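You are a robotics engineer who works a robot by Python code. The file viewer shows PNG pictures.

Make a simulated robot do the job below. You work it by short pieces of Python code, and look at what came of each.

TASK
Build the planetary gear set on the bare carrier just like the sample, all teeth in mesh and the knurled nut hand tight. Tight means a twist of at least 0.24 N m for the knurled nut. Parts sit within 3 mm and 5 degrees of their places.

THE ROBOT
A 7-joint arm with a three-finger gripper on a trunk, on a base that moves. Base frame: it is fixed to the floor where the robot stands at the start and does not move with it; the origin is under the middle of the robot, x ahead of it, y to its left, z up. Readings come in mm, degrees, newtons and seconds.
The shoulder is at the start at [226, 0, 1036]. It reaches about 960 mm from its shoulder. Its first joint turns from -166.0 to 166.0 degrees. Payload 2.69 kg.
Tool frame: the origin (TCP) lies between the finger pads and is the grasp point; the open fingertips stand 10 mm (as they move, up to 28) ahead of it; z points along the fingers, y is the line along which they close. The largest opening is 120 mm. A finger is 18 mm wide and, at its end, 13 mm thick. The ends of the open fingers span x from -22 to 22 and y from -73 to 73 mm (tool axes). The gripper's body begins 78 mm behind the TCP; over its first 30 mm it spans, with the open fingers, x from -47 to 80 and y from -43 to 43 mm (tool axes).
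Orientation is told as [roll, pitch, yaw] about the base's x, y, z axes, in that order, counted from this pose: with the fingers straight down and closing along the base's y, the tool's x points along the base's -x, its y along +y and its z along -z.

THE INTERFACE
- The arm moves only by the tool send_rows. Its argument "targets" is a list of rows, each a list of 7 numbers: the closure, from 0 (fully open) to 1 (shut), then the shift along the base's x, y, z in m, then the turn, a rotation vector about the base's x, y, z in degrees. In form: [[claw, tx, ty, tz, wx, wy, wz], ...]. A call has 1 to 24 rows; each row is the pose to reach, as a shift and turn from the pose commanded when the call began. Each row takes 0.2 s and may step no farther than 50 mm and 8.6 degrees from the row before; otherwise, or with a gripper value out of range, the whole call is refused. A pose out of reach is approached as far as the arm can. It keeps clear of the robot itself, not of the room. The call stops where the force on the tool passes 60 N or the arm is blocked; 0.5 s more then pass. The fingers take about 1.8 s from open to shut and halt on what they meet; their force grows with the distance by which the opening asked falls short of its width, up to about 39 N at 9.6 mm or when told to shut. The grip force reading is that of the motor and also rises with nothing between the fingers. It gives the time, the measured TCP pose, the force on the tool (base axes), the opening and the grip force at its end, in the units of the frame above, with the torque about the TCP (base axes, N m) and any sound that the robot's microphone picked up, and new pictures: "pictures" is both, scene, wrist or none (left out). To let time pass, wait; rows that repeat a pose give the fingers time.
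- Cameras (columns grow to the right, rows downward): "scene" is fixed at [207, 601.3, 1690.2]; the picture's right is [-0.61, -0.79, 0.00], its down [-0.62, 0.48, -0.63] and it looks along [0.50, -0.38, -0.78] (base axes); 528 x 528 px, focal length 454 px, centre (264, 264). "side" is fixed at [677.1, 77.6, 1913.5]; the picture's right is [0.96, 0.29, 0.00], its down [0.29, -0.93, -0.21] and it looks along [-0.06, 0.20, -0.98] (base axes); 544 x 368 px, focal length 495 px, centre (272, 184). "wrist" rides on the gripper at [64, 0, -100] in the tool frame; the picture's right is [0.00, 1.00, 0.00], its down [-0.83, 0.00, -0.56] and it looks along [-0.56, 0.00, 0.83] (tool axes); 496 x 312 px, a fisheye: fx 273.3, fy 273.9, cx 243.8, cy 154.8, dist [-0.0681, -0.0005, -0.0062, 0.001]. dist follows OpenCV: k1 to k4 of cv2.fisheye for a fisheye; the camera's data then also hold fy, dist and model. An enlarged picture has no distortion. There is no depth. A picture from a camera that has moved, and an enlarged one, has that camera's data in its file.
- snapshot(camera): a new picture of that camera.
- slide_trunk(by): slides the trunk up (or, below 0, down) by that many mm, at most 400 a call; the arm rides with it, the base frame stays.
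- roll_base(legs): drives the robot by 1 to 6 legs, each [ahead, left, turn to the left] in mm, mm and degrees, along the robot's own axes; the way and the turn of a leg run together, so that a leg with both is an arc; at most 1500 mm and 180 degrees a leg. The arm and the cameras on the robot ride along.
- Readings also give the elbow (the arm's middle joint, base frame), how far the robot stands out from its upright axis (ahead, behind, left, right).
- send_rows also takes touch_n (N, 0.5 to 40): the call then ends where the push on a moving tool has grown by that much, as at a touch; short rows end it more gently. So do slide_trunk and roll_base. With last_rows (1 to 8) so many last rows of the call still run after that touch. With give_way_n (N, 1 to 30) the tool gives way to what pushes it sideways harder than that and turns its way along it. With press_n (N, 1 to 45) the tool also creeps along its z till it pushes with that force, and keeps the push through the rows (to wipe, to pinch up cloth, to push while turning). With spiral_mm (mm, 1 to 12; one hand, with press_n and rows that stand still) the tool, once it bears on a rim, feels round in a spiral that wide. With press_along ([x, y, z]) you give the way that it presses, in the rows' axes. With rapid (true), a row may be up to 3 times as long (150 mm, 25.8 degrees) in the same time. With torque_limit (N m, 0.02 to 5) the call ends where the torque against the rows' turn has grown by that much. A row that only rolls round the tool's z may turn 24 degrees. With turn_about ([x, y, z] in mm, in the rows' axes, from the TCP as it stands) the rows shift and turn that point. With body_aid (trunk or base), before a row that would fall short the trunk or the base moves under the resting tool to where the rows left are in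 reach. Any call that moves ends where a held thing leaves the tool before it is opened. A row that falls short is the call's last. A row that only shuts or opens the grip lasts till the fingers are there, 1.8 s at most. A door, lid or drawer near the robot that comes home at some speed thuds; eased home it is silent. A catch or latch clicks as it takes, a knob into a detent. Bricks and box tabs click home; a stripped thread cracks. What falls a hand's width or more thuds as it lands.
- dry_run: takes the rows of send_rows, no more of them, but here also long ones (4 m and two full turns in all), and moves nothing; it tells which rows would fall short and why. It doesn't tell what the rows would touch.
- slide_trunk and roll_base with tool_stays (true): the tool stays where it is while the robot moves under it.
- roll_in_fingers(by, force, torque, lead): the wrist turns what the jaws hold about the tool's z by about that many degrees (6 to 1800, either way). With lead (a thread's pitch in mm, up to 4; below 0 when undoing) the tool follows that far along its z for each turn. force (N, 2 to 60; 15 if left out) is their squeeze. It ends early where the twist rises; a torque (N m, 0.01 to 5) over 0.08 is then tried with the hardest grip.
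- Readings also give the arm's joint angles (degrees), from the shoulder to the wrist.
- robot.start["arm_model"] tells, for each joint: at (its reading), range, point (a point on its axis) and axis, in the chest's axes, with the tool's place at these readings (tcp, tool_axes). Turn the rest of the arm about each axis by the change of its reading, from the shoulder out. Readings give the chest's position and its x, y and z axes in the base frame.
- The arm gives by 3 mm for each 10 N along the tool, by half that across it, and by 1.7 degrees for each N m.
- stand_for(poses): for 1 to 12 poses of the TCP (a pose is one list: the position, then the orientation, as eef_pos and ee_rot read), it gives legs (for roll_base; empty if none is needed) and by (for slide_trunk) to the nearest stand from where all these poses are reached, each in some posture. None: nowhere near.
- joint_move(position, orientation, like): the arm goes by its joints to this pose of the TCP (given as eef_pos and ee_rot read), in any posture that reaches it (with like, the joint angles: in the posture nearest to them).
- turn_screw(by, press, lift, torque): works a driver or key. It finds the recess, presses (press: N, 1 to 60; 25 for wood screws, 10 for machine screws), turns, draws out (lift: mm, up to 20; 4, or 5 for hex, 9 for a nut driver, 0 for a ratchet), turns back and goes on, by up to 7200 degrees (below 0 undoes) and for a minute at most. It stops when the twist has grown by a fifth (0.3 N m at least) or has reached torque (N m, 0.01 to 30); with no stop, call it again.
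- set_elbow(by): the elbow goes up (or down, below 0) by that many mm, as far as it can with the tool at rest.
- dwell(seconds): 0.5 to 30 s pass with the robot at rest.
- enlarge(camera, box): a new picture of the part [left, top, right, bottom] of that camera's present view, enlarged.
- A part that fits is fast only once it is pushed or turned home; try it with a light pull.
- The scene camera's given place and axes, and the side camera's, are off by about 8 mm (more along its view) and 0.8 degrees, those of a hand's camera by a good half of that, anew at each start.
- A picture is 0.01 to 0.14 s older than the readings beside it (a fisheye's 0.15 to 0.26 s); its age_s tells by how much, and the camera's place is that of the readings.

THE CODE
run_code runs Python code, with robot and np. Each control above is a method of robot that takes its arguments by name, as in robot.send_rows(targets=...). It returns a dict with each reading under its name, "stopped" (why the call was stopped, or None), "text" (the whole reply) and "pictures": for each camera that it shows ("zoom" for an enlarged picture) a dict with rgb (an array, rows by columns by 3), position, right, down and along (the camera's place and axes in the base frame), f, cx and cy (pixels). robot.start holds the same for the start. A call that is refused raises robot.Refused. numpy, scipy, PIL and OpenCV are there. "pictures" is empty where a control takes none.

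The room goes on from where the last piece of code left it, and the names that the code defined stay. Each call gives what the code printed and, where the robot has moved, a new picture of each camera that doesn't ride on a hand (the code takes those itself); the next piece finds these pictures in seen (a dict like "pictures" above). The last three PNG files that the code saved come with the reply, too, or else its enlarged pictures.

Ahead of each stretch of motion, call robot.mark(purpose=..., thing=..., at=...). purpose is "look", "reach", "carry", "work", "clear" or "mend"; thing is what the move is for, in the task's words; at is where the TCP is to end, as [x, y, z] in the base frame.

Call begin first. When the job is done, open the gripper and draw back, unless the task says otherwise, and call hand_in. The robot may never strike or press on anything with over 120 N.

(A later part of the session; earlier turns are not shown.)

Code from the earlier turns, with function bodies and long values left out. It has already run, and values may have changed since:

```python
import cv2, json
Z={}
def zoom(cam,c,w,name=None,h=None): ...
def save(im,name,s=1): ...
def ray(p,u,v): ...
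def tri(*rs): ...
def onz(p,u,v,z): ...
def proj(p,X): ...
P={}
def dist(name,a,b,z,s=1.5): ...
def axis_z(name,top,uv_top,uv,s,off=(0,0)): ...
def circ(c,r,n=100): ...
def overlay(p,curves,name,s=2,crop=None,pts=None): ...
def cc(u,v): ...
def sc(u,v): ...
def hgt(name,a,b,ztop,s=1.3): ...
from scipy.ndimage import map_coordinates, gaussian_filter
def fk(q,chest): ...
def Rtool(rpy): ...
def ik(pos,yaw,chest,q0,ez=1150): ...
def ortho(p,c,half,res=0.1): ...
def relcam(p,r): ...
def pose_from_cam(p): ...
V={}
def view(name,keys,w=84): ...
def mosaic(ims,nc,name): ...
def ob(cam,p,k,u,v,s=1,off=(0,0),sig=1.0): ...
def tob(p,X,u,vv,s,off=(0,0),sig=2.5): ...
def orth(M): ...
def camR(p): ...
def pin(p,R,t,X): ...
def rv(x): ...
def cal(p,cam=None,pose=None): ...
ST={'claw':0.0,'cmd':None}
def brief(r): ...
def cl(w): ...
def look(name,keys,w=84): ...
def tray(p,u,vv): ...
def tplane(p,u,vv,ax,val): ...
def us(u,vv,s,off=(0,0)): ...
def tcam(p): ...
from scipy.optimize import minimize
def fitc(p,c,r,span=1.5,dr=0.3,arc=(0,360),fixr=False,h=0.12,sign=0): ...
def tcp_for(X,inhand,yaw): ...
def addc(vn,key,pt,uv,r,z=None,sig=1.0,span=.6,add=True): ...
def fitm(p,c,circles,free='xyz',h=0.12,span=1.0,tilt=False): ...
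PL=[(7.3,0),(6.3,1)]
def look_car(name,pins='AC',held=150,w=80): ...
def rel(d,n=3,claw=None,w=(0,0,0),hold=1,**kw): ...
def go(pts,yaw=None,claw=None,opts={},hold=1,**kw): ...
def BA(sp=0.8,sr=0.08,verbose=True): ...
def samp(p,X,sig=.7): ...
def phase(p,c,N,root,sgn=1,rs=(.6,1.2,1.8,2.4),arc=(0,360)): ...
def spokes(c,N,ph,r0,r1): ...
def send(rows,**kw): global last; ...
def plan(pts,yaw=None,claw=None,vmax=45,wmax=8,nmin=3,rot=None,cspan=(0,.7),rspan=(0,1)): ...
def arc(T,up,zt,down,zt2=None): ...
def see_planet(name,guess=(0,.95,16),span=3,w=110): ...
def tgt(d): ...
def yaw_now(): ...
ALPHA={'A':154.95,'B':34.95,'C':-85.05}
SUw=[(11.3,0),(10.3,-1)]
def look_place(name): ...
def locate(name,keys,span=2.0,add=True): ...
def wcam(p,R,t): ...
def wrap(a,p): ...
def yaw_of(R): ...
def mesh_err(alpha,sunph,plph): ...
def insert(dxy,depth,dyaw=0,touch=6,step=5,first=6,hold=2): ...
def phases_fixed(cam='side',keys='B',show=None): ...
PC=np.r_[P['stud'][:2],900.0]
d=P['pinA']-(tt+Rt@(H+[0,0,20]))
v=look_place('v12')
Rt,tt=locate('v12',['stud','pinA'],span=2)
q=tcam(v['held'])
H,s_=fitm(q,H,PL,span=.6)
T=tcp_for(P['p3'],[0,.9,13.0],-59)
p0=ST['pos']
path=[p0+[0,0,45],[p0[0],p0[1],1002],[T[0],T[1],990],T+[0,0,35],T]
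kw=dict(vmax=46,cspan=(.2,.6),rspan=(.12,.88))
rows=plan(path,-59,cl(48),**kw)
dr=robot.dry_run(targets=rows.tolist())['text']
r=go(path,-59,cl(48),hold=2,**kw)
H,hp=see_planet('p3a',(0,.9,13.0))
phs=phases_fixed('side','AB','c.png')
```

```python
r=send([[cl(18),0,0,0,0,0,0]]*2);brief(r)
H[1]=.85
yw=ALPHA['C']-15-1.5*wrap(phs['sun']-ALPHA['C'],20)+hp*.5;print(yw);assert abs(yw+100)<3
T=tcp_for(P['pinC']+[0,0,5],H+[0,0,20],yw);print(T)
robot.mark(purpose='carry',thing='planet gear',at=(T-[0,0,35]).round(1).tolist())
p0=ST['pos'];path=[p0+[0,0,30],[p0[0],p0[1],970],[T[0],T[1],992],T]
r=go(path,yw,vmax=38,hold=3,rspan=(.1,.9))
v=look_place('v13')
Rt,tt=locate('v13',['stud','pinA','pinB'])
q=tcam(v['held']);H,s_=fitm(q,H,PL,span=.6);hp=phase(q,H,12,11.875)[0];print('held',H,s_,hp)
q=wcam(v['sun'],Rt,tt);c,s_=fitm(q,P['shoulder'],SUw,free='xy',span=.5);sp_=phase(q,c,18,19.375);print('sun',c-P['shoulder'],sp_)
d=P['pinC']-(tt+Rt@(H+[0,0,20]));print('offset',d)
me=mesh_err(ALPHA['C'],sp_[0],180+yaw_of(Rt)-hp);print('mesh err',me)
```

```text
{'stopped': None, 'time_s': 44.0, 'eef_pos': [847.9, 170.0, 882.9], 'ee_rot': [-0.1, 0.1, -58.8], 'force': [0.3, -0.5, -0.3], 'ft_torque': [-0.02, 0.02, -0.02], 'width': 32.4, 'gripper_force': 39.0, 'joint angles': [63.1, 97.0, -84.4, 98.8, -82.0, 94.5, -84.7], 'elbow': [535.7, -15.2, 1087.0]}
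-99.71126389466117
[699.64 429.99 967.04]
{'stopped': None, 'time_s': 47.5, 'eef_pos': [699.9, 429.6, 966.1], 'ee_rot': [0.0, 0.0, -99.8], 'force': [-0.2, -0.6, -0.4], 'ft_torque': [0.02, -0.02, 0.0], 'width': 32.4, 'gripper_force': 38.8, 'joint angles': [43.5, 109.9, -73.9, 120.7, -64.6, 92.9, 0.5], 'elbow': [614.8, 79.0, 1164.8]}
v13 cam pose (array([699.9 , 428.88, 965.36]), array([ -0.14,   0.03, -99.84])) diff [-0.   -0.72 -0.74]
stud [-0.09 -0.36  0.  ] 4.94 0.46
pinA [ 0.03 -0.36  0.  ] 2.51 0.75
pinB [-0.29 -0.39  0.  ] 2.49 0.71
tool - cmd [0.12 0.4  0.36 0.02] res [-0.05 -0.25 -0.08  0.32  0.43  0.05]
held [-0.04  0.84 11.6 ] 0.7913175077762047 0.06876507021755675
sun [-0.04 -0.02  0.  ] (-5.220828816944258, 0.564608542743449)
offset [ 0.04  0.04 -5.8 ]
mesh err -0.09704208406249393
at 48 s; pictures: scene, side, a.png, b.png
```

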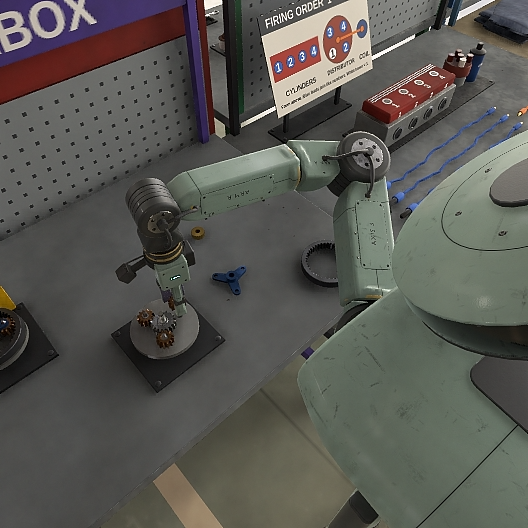

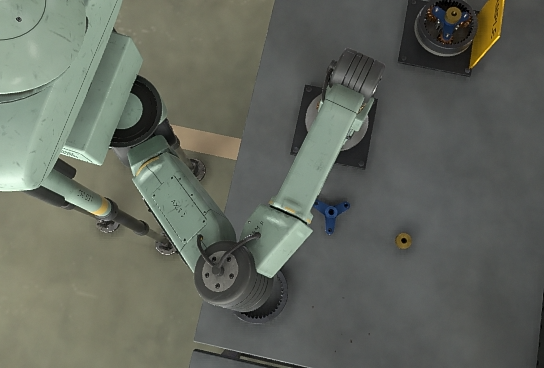

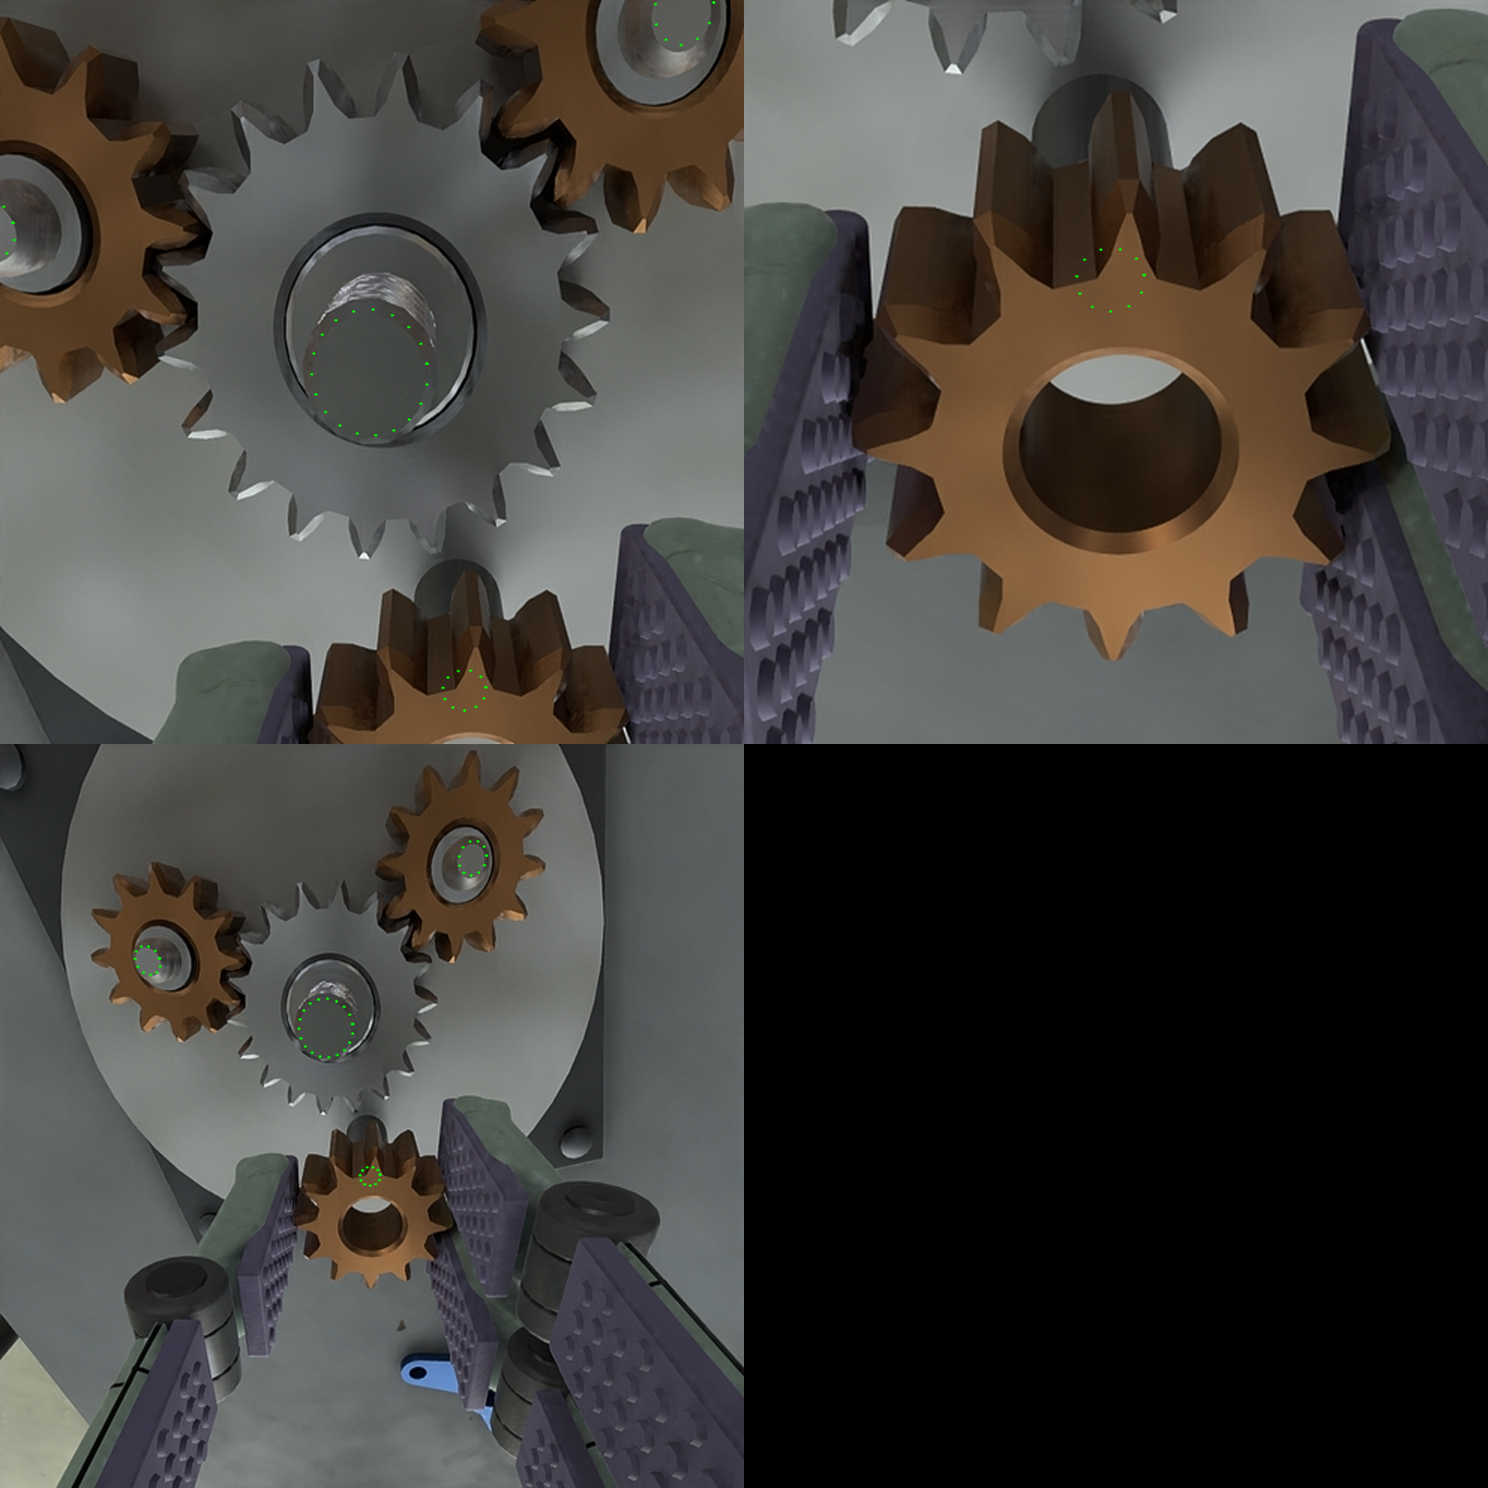

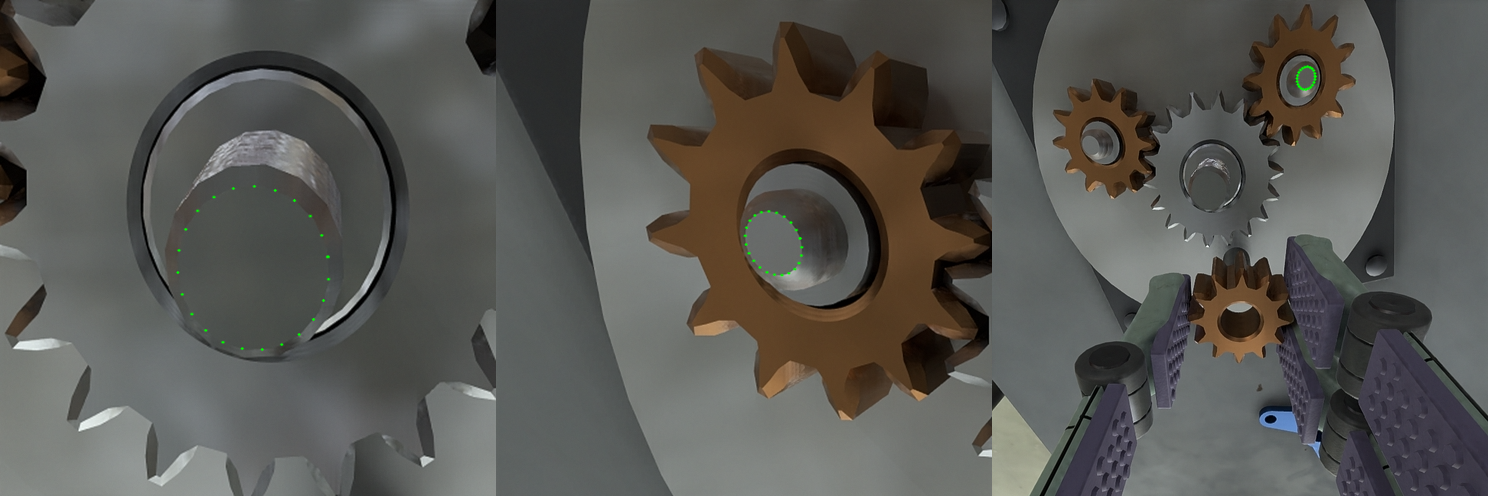

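```python
r=insert(d[:2],-d[2]+29.8,0,hold=1)
v=look_place('v14')
q=cal(Z['s_ring'],'side');RC0=onz(q,406.5/1.5,280/1.5,869.3);print(RC0)
im=ortho(q,RC0,70,0.1);save(im,'c.png')
q2=cal(Z['c_ring'],'scene')
for rr in (63.5,64.3): print(fitc(q,RC0,rr,span=1,dr=.4,h=.3),fitc(q2,RC0,rr,span=3,dr=.4,h=.3))
save(ortho(q2,RC0,70,0.1),'b.png')
```

```text
{'stopped': None, 'time_s': 49.5, 'eef_pos': [700.4, 430.6, 931.6], 'ee_rot': [0.0, 0.0, -99.8], 'force': [0.0, -0.6, -0.6], 'ft_torque': [0.0, 0.01, 0.01], 'width': 32.4, 'gripper_force': 39.4, 'joint angles': [43.2, 107.9, -77.9, 123.0, -68.4, 90.0, 1.5], 'elbow': [616.6, 78.8, 1153.7]}
None
v14 cam pose (array([699.93, 430.07, 930.19]), array([ -0.09,  -0.08, -99.77])) diff [-0.47 -0.53 -1.41]
[640.49  68.7  869.3 ]
(array([640.2 ,  69.59, 869.3 ]), np.float64(63.88016299652864), np.float64(0.7214442990443533)) (array([640.18,  69.42, 869.3 ]), np.float64(63.79468607519035), np.float64(0.6726869488936182))
(array([640.19,  69.6 , 869.3 ]), np.float64(63.90001645622563), np.float64(0.7211436338930528)) (array([639.89,  70.37, 869.3 ]), np.float64(64.61857826379054), np.float64(0.6604829482270086))
at 50 s; pictures: scene, side, a.png, c.png, b.png
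```

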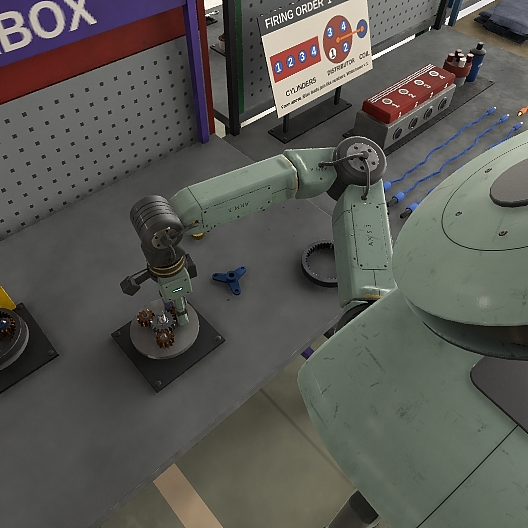

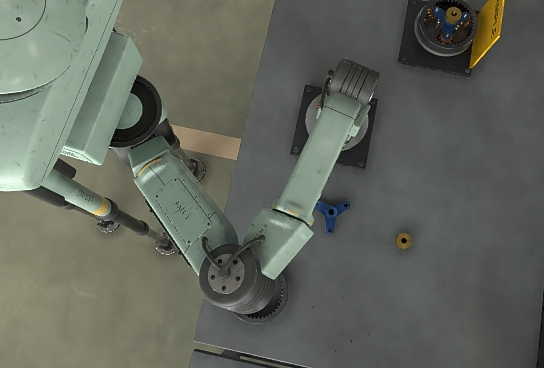

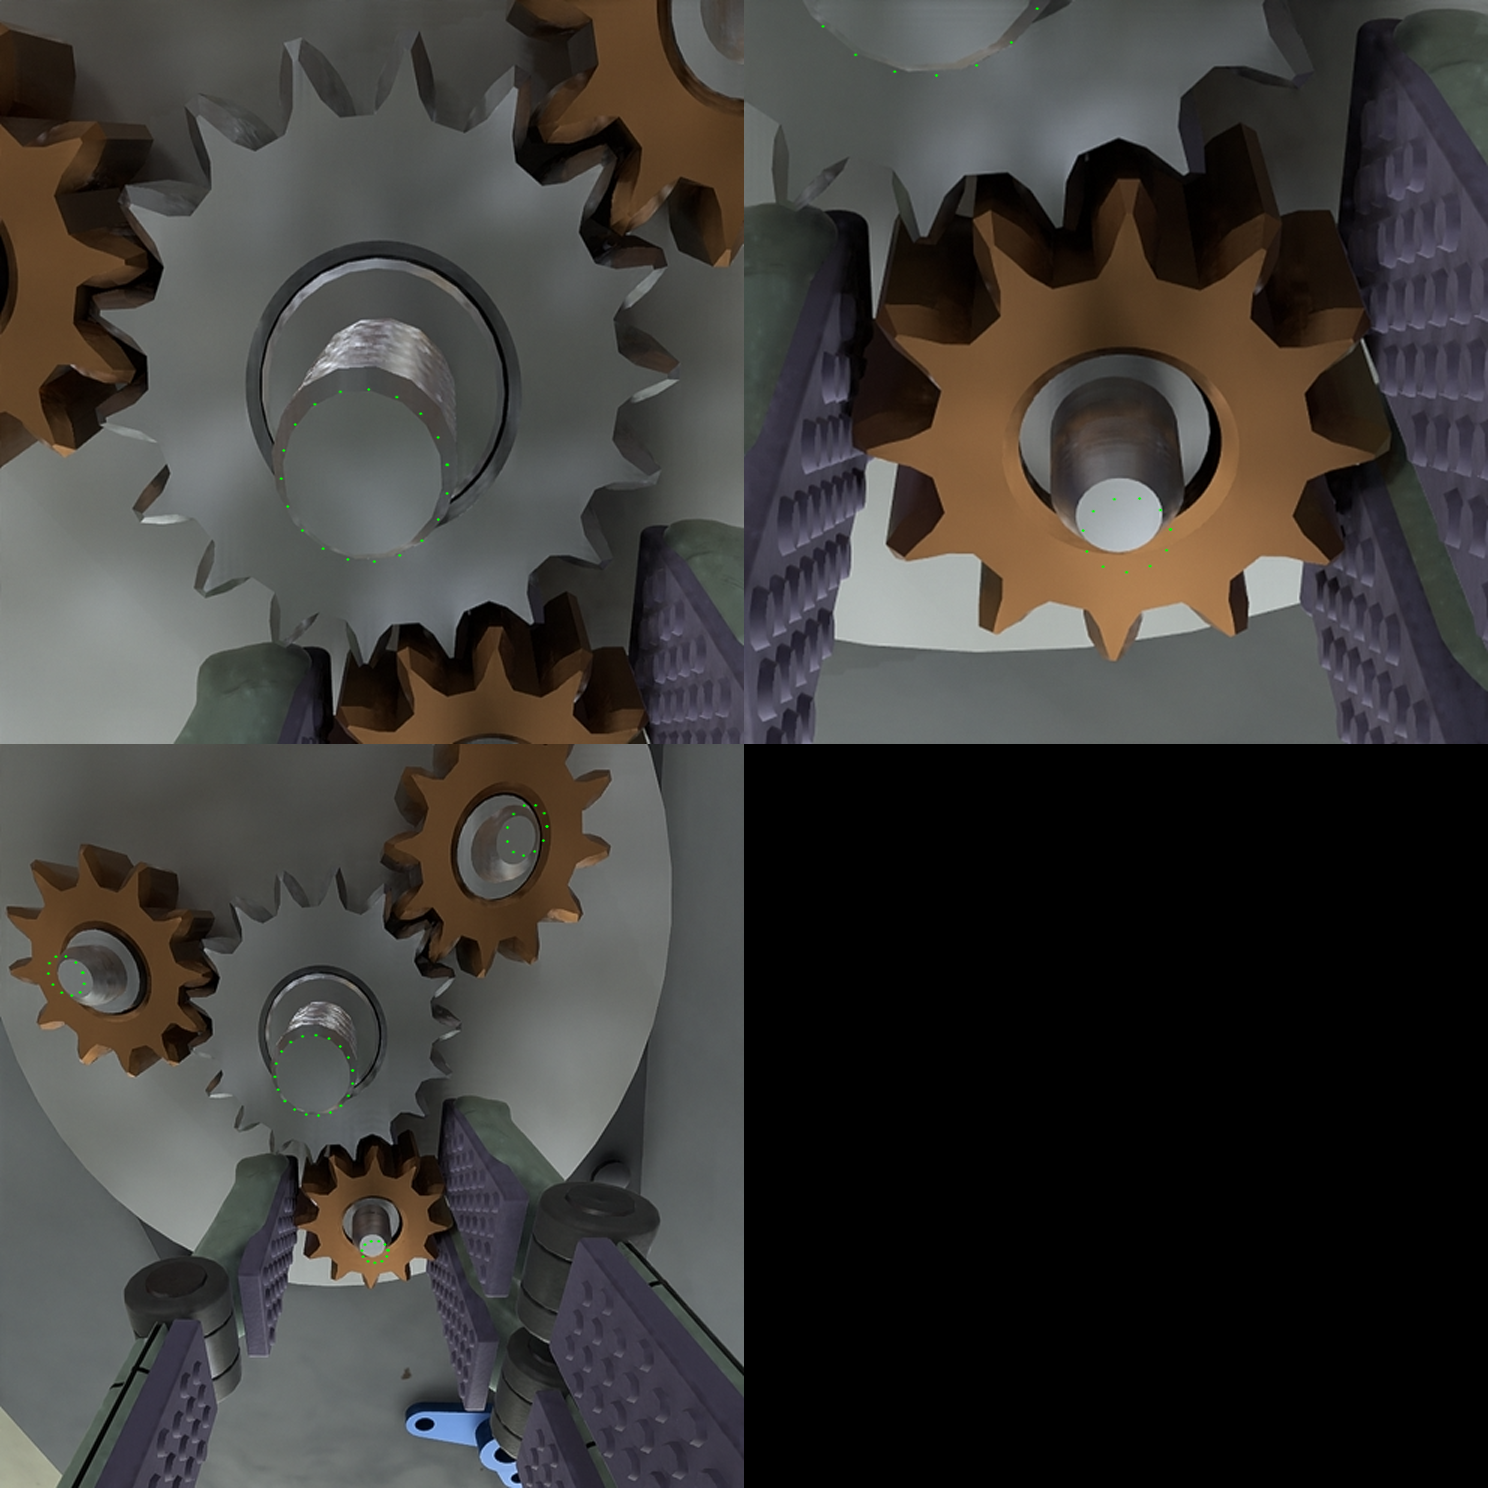

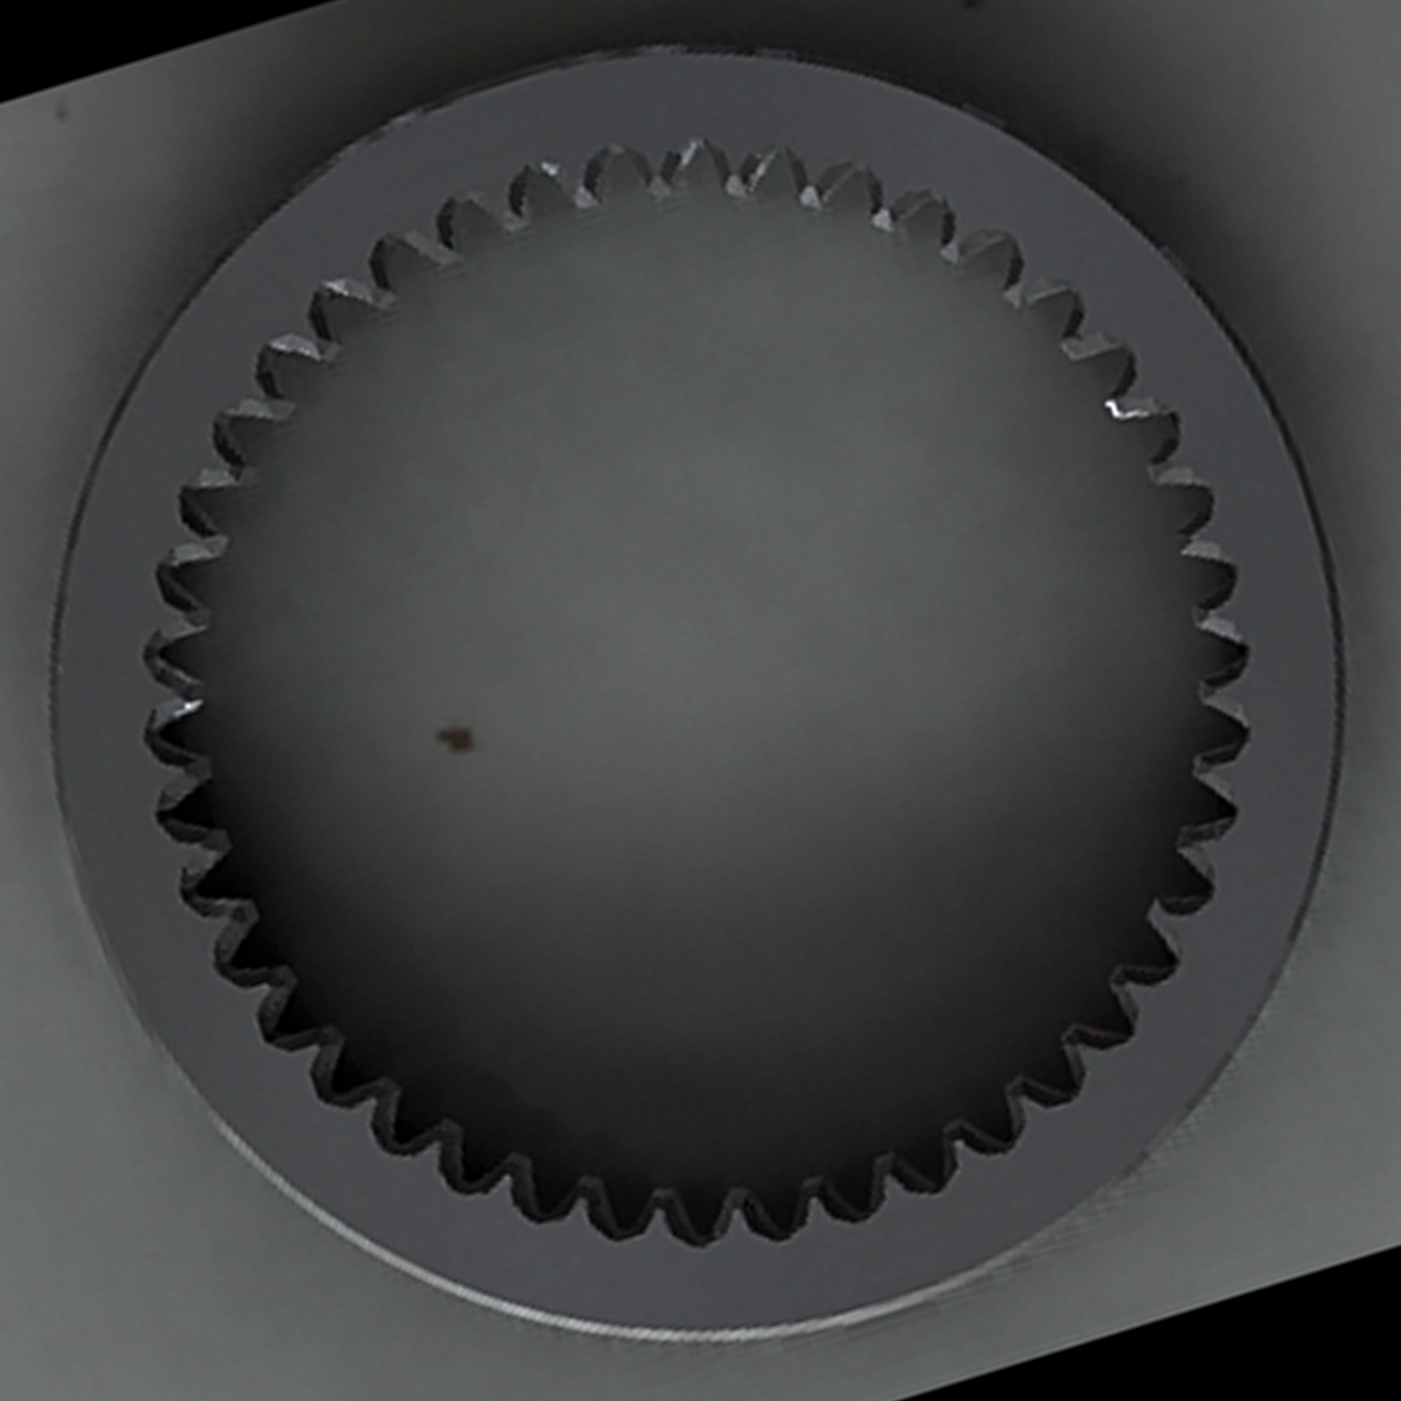

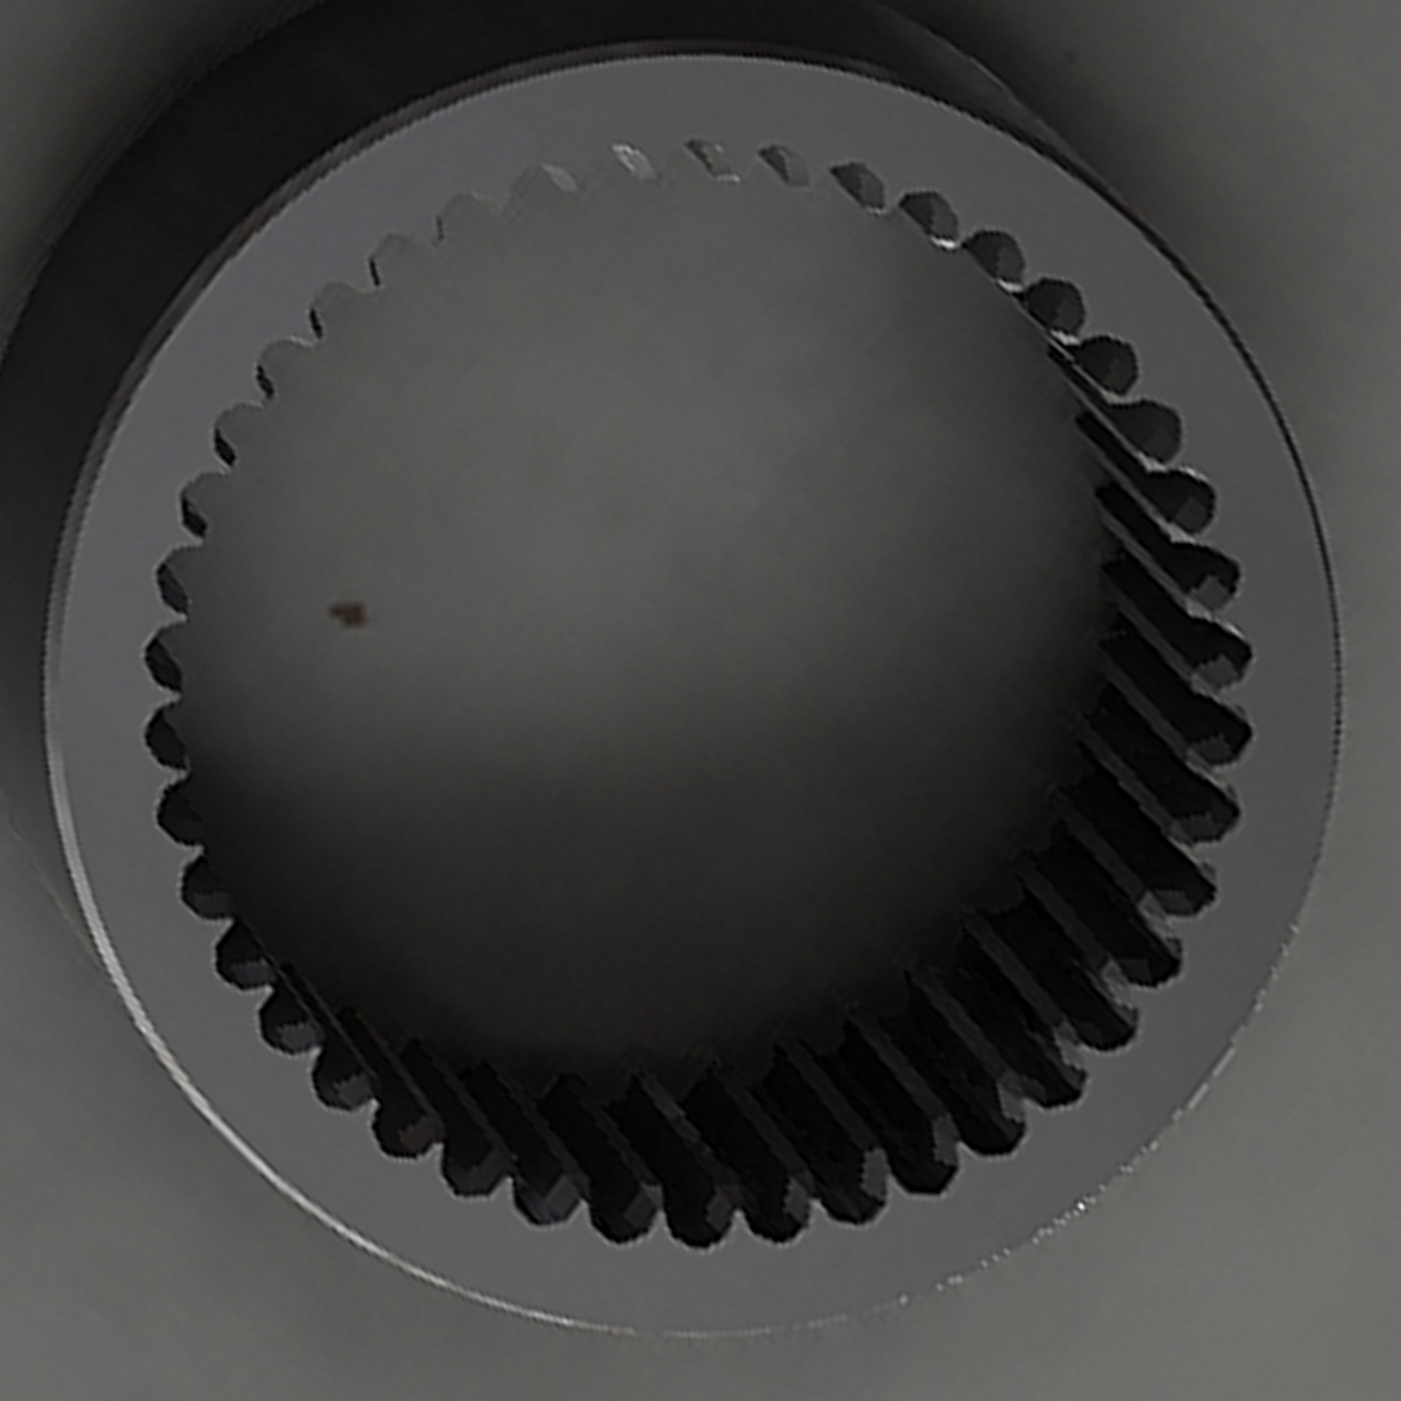

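```python
robot.mark(purpose='clear',thing='planet gear',at=(ST['pos']+[0,0,60]).round(1).tolist())
r=send([[cl(42),0,0,0,0,0,0]]);brief(r)
RC0=np.array([640.2,69.5,869.3])
rp=[phase(qq,RC0,42,55.4,sgn=-1) for qq in (cal(Z['s_ring'],'side'),cal(Z['c_ring'],'scene'))];print(rp)
beta=-3*360/42+rp[0][0];yw=beta-90
T=tcp_for([640.2,69.5,870.5],[0,-56.9,10.7],yw);print(T,yw)
p0=ST['pos'];path=[p0+[0,0,35],[p0[0],p0[1],985],[T[0],T[1],960],T+[0,0,35],T]
kw=dict(vmax=46,cspan=(.25,.6),rspan=(.15,.85))
rows=plan(path,yw,cl(32),**kw);print(rows[:,1:4]*1000+ST['pos']);dr=robot.dry_run(targets=rows.tolist())['text'];print(dr)
assert dr.startswith('every row')
robot.mark(purpose='reach',thing='ring gear',at=T.round(1).tolist())
r=go(path,yw,cl(32),hold=2,**kw)
v=look('r1',[]);v['wide']=zoom('wrist',(150,125),290);v['held']=zoom('wrist',(240,120),150)
q=tcam(v['wide']);HR=np.array([0,-56.9,10.7])
mosaic([overlay(tcam(v[k]),[circ(HR,63.85,120)]+spokes(HR,42,90,51,56),None,1.5) for k in ('wide','held')],2,'a.png')
phs=phases_fixed('side','ABC','c.png')
```

```text
{'stopped': None, 'time_s': 50.1, 'eef_pos': [699.6, 429.6, 930.6], 'ee_rot': [0.0, 0.0, -99.8], 'force': [-0.7, 0.2, 0.1], 'ft_torque': [-0.01, 0.02, 0.01], 'width': 42.3, 'gripper_force': 0.1, 'joint angles': [43.2, 107.8, -78.0, 123.1, -68.6, 89.9, 1.5], 'elbow': [615.8, 79.0, 1155.5]}
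[(0.07756632463337694, 0.6807244638663994), (0.13415001739965976, 0.6371639903658062)]
[691.5   44.88 881.2 ] -115.63671938965234
[[699.68 430.03 938.01]
 [699.68 430.03 957.14]
 [699.46 419.52 978.87]
 [698.65 381.36 979.55]
 [697.73 338.4  978.16]
 [696.8  294.38 975.95]
 [695.86 250.37 973.33]
 [694.93 206.39 970.33]
 [694.   162.46 966.59]
 [693.07 118.66 961.61]
 [692.17  76.33 954.26]
 [691.5   44.88 936.9 ]
 [691.5   44.88 906.9 ]
 [691.5   44.88 887.77]
 [691.5   44.88 881.2 ]]
every row is in reach
{'stopped': None, 'time_s': 53.6, 'eef_pos': [692.2, 44.8, 879.5], 'ee_rot': [0.2, 0.0, -115.5], 'force': [-0.2, 0.4, 0.0], 'ft_torque': [0.02, 0.02, 0.03], 'width': 32.0, 'gripper_force': 0.1, 'joint angles': [94.8, 96.8, -81.5, 118.4, -80.2, 94.1, -40.0], 'elbow': [350.4, -72.3, 1082.3]}
r1 cam pose (array([690.3 ,  44.45, 881.09]), array([   0.15,    0.01, -115.55])) diff [-1.9  -0.35  1.59]
sun [ 0.28 -0.11  0.  ] 0.53 (-5.21406703948795, 0.6060915750300396)
A [ 0.43 -0.58  0.  ] 0.61 (-9.997653945067194, 0.44555093346264707) mesh -0.193754504299136
B [ 0.31 -0.33  0.  ] 0.59 (-10.016286164418588, 0.532975231463943) mesh -0.2123867236505248
C [ 0.44 -0.56  0.  ] 0.6 (-9.830711304841513, 0.461189498905505) mesh -0.026811864073437164
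at 54 s; pictures: scene, side, a.png, c.png
```

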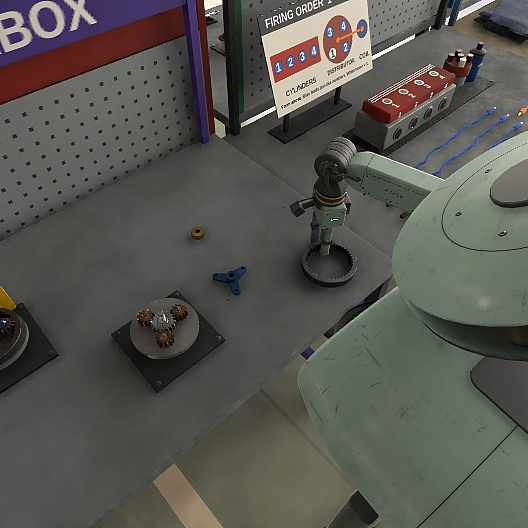

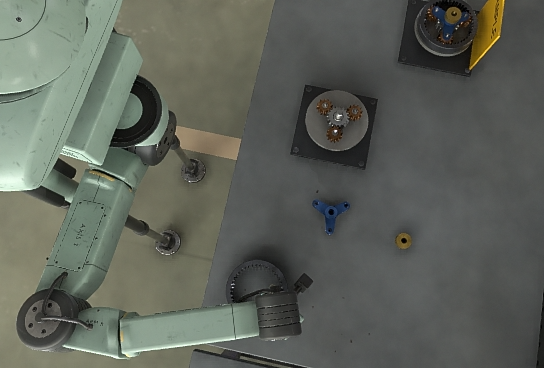

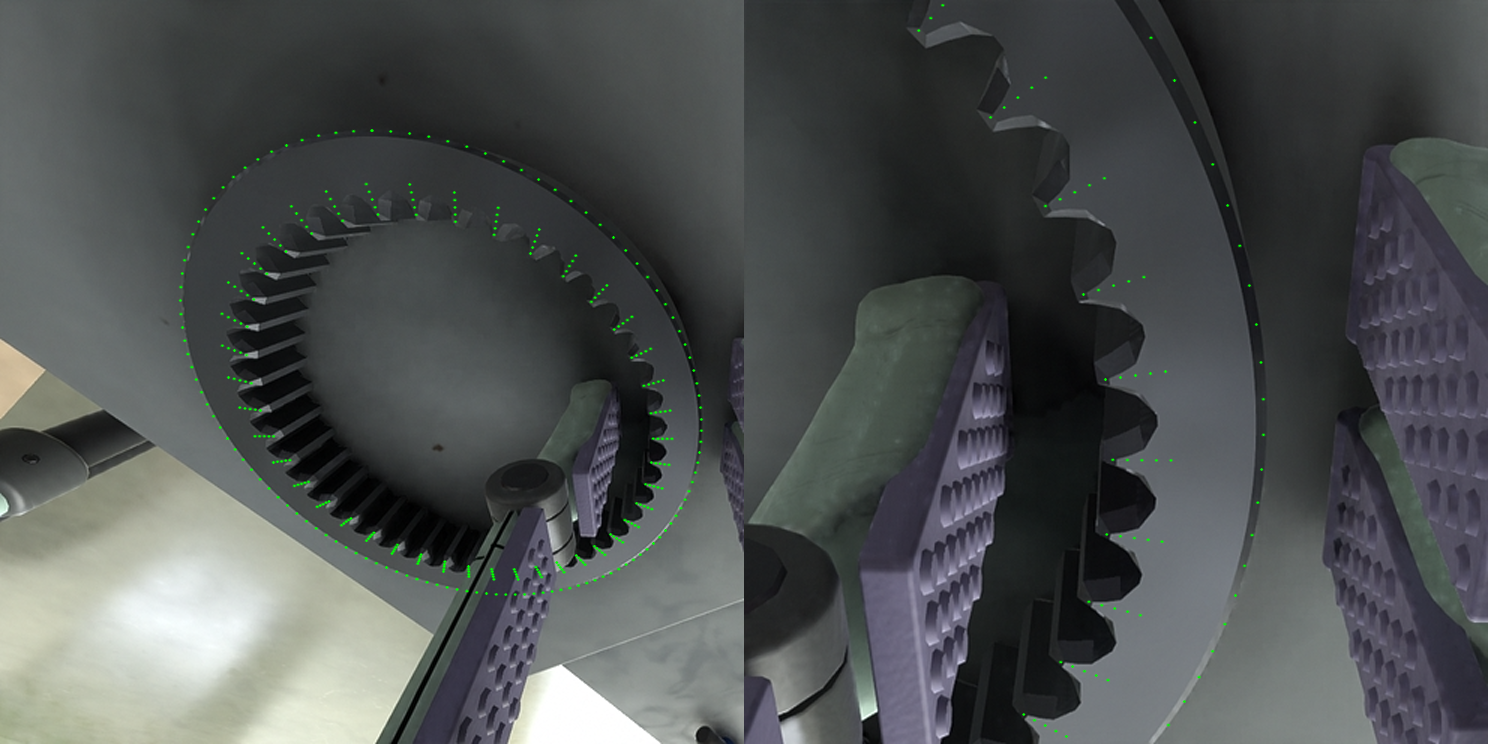

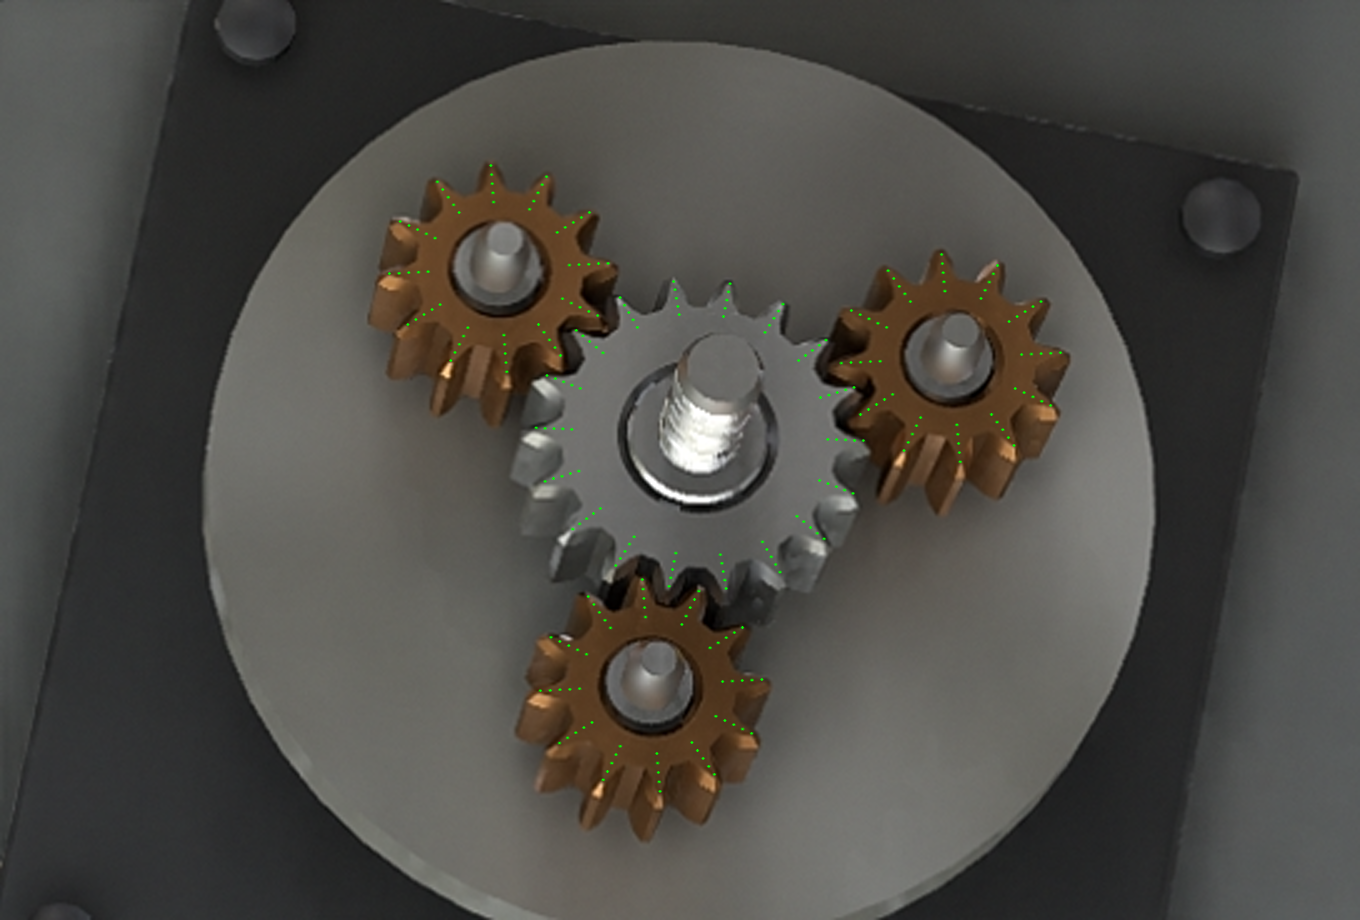

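```python
q=tcam(v['wide']);c,s_=fitm(q,HR+[0,0,1.3],[(63.85,0)],h=.3,span=1.2);ph=phase(q,c,42,55.4,sgn=-1);print(c,s_,ph,wrap(ph[0]-90,360/42))
def polar(q,c,ph,ks):
    rr=np.arange(48,58,.025);aa=np.arange(-4.3*2,4.3*2,.025);A,Rr=np.meshgrid(aa,rr);acc=0
    for k in ks:
        t=np.radians(ph+k*360/42+A);uv=proj(q,np.stack([c[0]+Rr*np.cos(t),c[1]+Rr*np.sin(t),0*t+c[2]],-1).reshape(-1,3)).astype(np.float32)
        acc=acc+cv2.remap(np.ascontiguousarray(q['rgb']),uv[:,0].reshape(A.shape),uv[:,1].reshape(A.shape),cv2.INTER_CUBIC).astype(float)
    return np.clip(acc/len(ks)*2.2,0,255).astype(np.uint8)
p90=90+wrap(ph[0]-90,360/42)
save(np.vstack([polar(tcam(v['held']),c,p90,range(-3,4)),polar(cal(Z['s_ring'],'side'),RC0,rp[0][0],range(22,42))]),'a.png',1.5)
```

```text
[ -0.69 -57.68  11.78] 0.5774299284661611 (4.198321939466164, 0.5005062648289645) -0.0873923462481132
at 54 s; pictures: a.png
```

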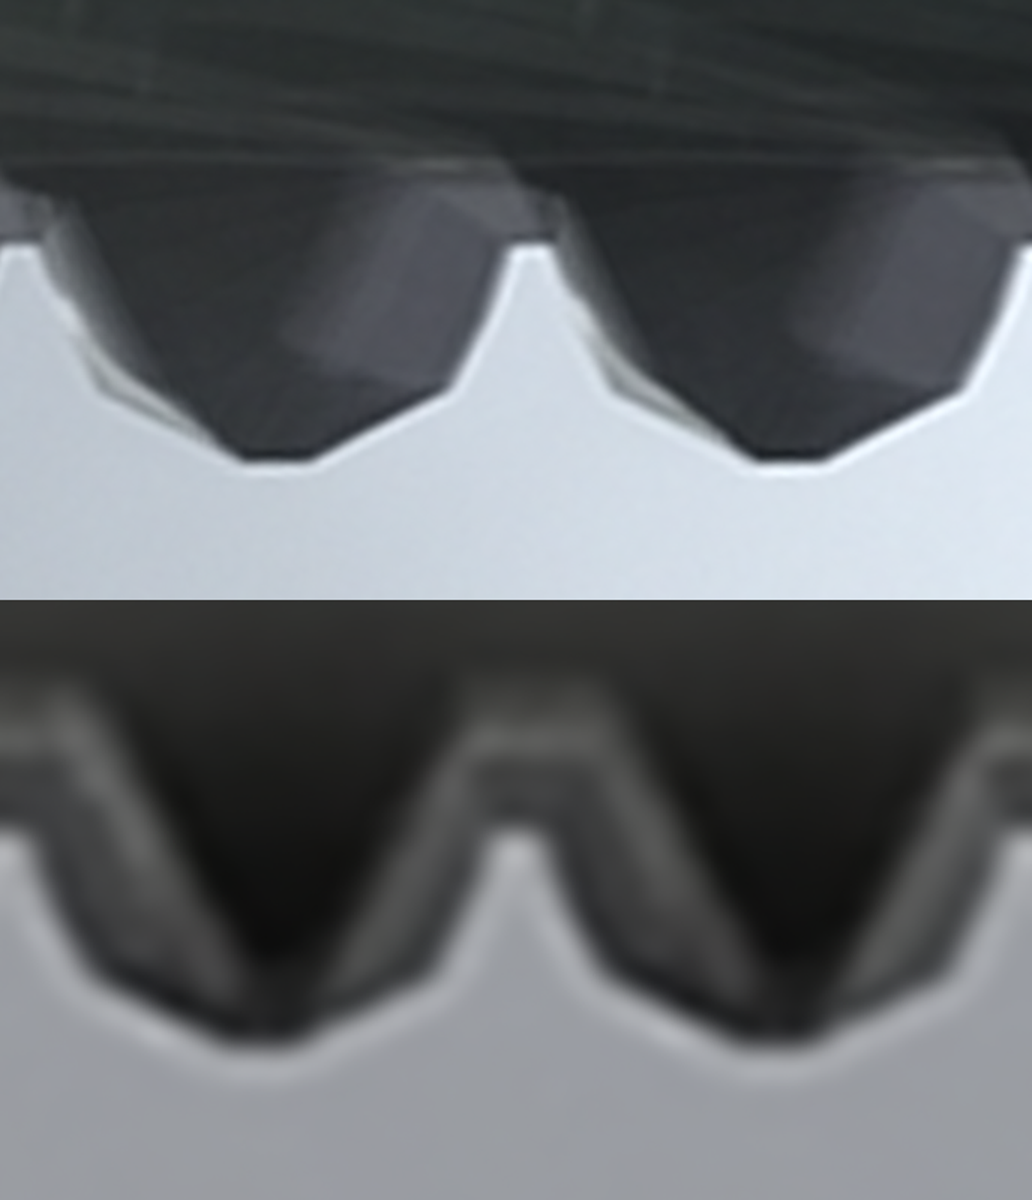

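```python
def ring_model():
    prof=[(55.6,-4.285),(55.6,-3.7),(54.38,-1.35),(51.9,-.35),(51.9,.35),(54.38,1.35),(55.6,3.7),(55.6,4.285)];X=[];N=[]
    for k in range(42):
        pts=np.array([[r*np.cos(np.radians(90+k*360/42+a)),r*np.sin(np.radians(90+k*360/42+a)),0] for r,a in prof])
        for a,b in zip(pts[:-1],pts[1:]):
            L=np.linalg.norm(b-a);n=np.cross((b-a)/L,[0,0,1])
            for s in ([.25,.5,.75] if L>1.5 else [.5]): X.append(a+(b-a)*s);N.append(n)
    for t in np.radians(np.arange(0,360,1.5)):
        n=np.array([np.cos(t),np.sin(t),0]);X.append(n*63.85);N.append(n)
    return np.array(X),np.array(N)
RM=ring_model()
def fit6(ps,M,c,w0=(0,0,0),hs=(.5,.25),wsc=1.0,mask=None):
    X,N=M;x=np.r_[c,w0].astype(float)
    for h in hs:
        ims=[gaussian_filter(np.log(p['rgb'].astype(float)+12),(h*3,h*3,0)) for p in ps];AB=np.vstack([X-N*h,X+N*h]);n=len(X)
        def score(x):
            Y=AB@rv(x[3:]).T+x[:3];s=0
            for p,im in zip(ps,ims):
                uv=proj(p,Y);a=np.stack([map_coordinates(im[...,k],[uv[:,1],uv[:,0]],order=1,mode='nearest') for k in range(3)],1)
                ok=(uv[:n]>2).all(1)&(uv[:n,0]<im.shape[1]-3)&(uv[:n,1]<im.shape[0]-3)
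                g=np.linalg.norm(a[n:]-a[:n],axis=1);s-=np.mean(ok*g/(g+.15))
            return s
        for it in range(2):
            s=minimize(score,x,method='Nelder-Mead',options={'initial_simplex':x+np.vstack([np.zeros(6),np.diag([1,1,1,wsc,wsc,wsc])*h*(1 if it==0 else -1)]),'xatol':.01,'fatol':1e-5,'maxfev':1500});x=s.x
    return x[:3],x[3:],-s.fun
HR,HW,s_=fit6([tcam(v['wide'])],RM,c);print(HR,HW,s_)
r=send([[1,0,0,0,0,0,0]]*2);brief(r)
robot.mark(purpose='carry',thing='ring gear',at=[748.9,443.5,931.5])
r=rel([0,0,15],4,hold=3);print(r.get('mean force'))
def see_ring(name,c,w):
    v=look(name,[]);v['wide']=zoom('wrist',(150,125),290);v['held']=zoom('wrist',(240,120),150)
    c,w,s_=fit6([tcam(v['wide'])],RM,c,w,hs=(.8,.5,.25));print('ring in hand',c,w,s_)
    mosaic([overlay(tcam(v[k]),[(RM[0]@rv(w).T+c)[::2]],None,1.5) for k in ('wide','held')],2,'a.png');return v,c,w
v,HR,HW=see_ring('r2',HR,HW)
a=zoom('scene',(329,255),88);save(a['rgb'],'b.png',2)
```

```text
[ -0.8  -57.68  11.89] [0.13 0.09 0.14] 0.6037591703047653
{'stopped': None, 'time_s': 54.8, 'eef_pos': [692.6, 44.8, 879.4], 'ee_rot': [0.2, 0.0, -115.5], 'force': [-0.3, 0.1, 0.3], 'ft_torque': [0.03, 0.06, 0.02], 'width': 14.7, 'gripper_force': 39.1, 'joint angles': [94.8, 96.8, -81.5, 118.3, -80.2, 94.1, -40.0], 'elbow': [352.6, -71.6, 1083.8]}
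{'stopped': None, 'time_s': 56.3, 'eef_pos': [694.2, 45.5, 895.2], 'ee_rot': [-0.1, 0.1, -115.5], 'force': [0.5, -0.6, -6.5], 'ft_torque': [-0.18, -0.34, -0.04], 'width': 14.7, 'gripper_force': 39.1, 'joint angles': [94.5, 97.9, -79.9, 117.5, -78.3, 95.2, -40.1], 'elbow': [348.8, -73.3, 1091.5]}
[-0.2, 0.31, -6.12]
r2 cam pose (array([692.42,  43.04, 894.58]), array([   0.06,    0.02, -115.59])) diff [-1.78 -2.46 -0.62]
ring in hand [ -0.96 -57.47  13.1 ] [-1.75  0.27 -0.28] 0.5437386356023086
at 56 s; pictures: scene, side, a.png, b.png
```

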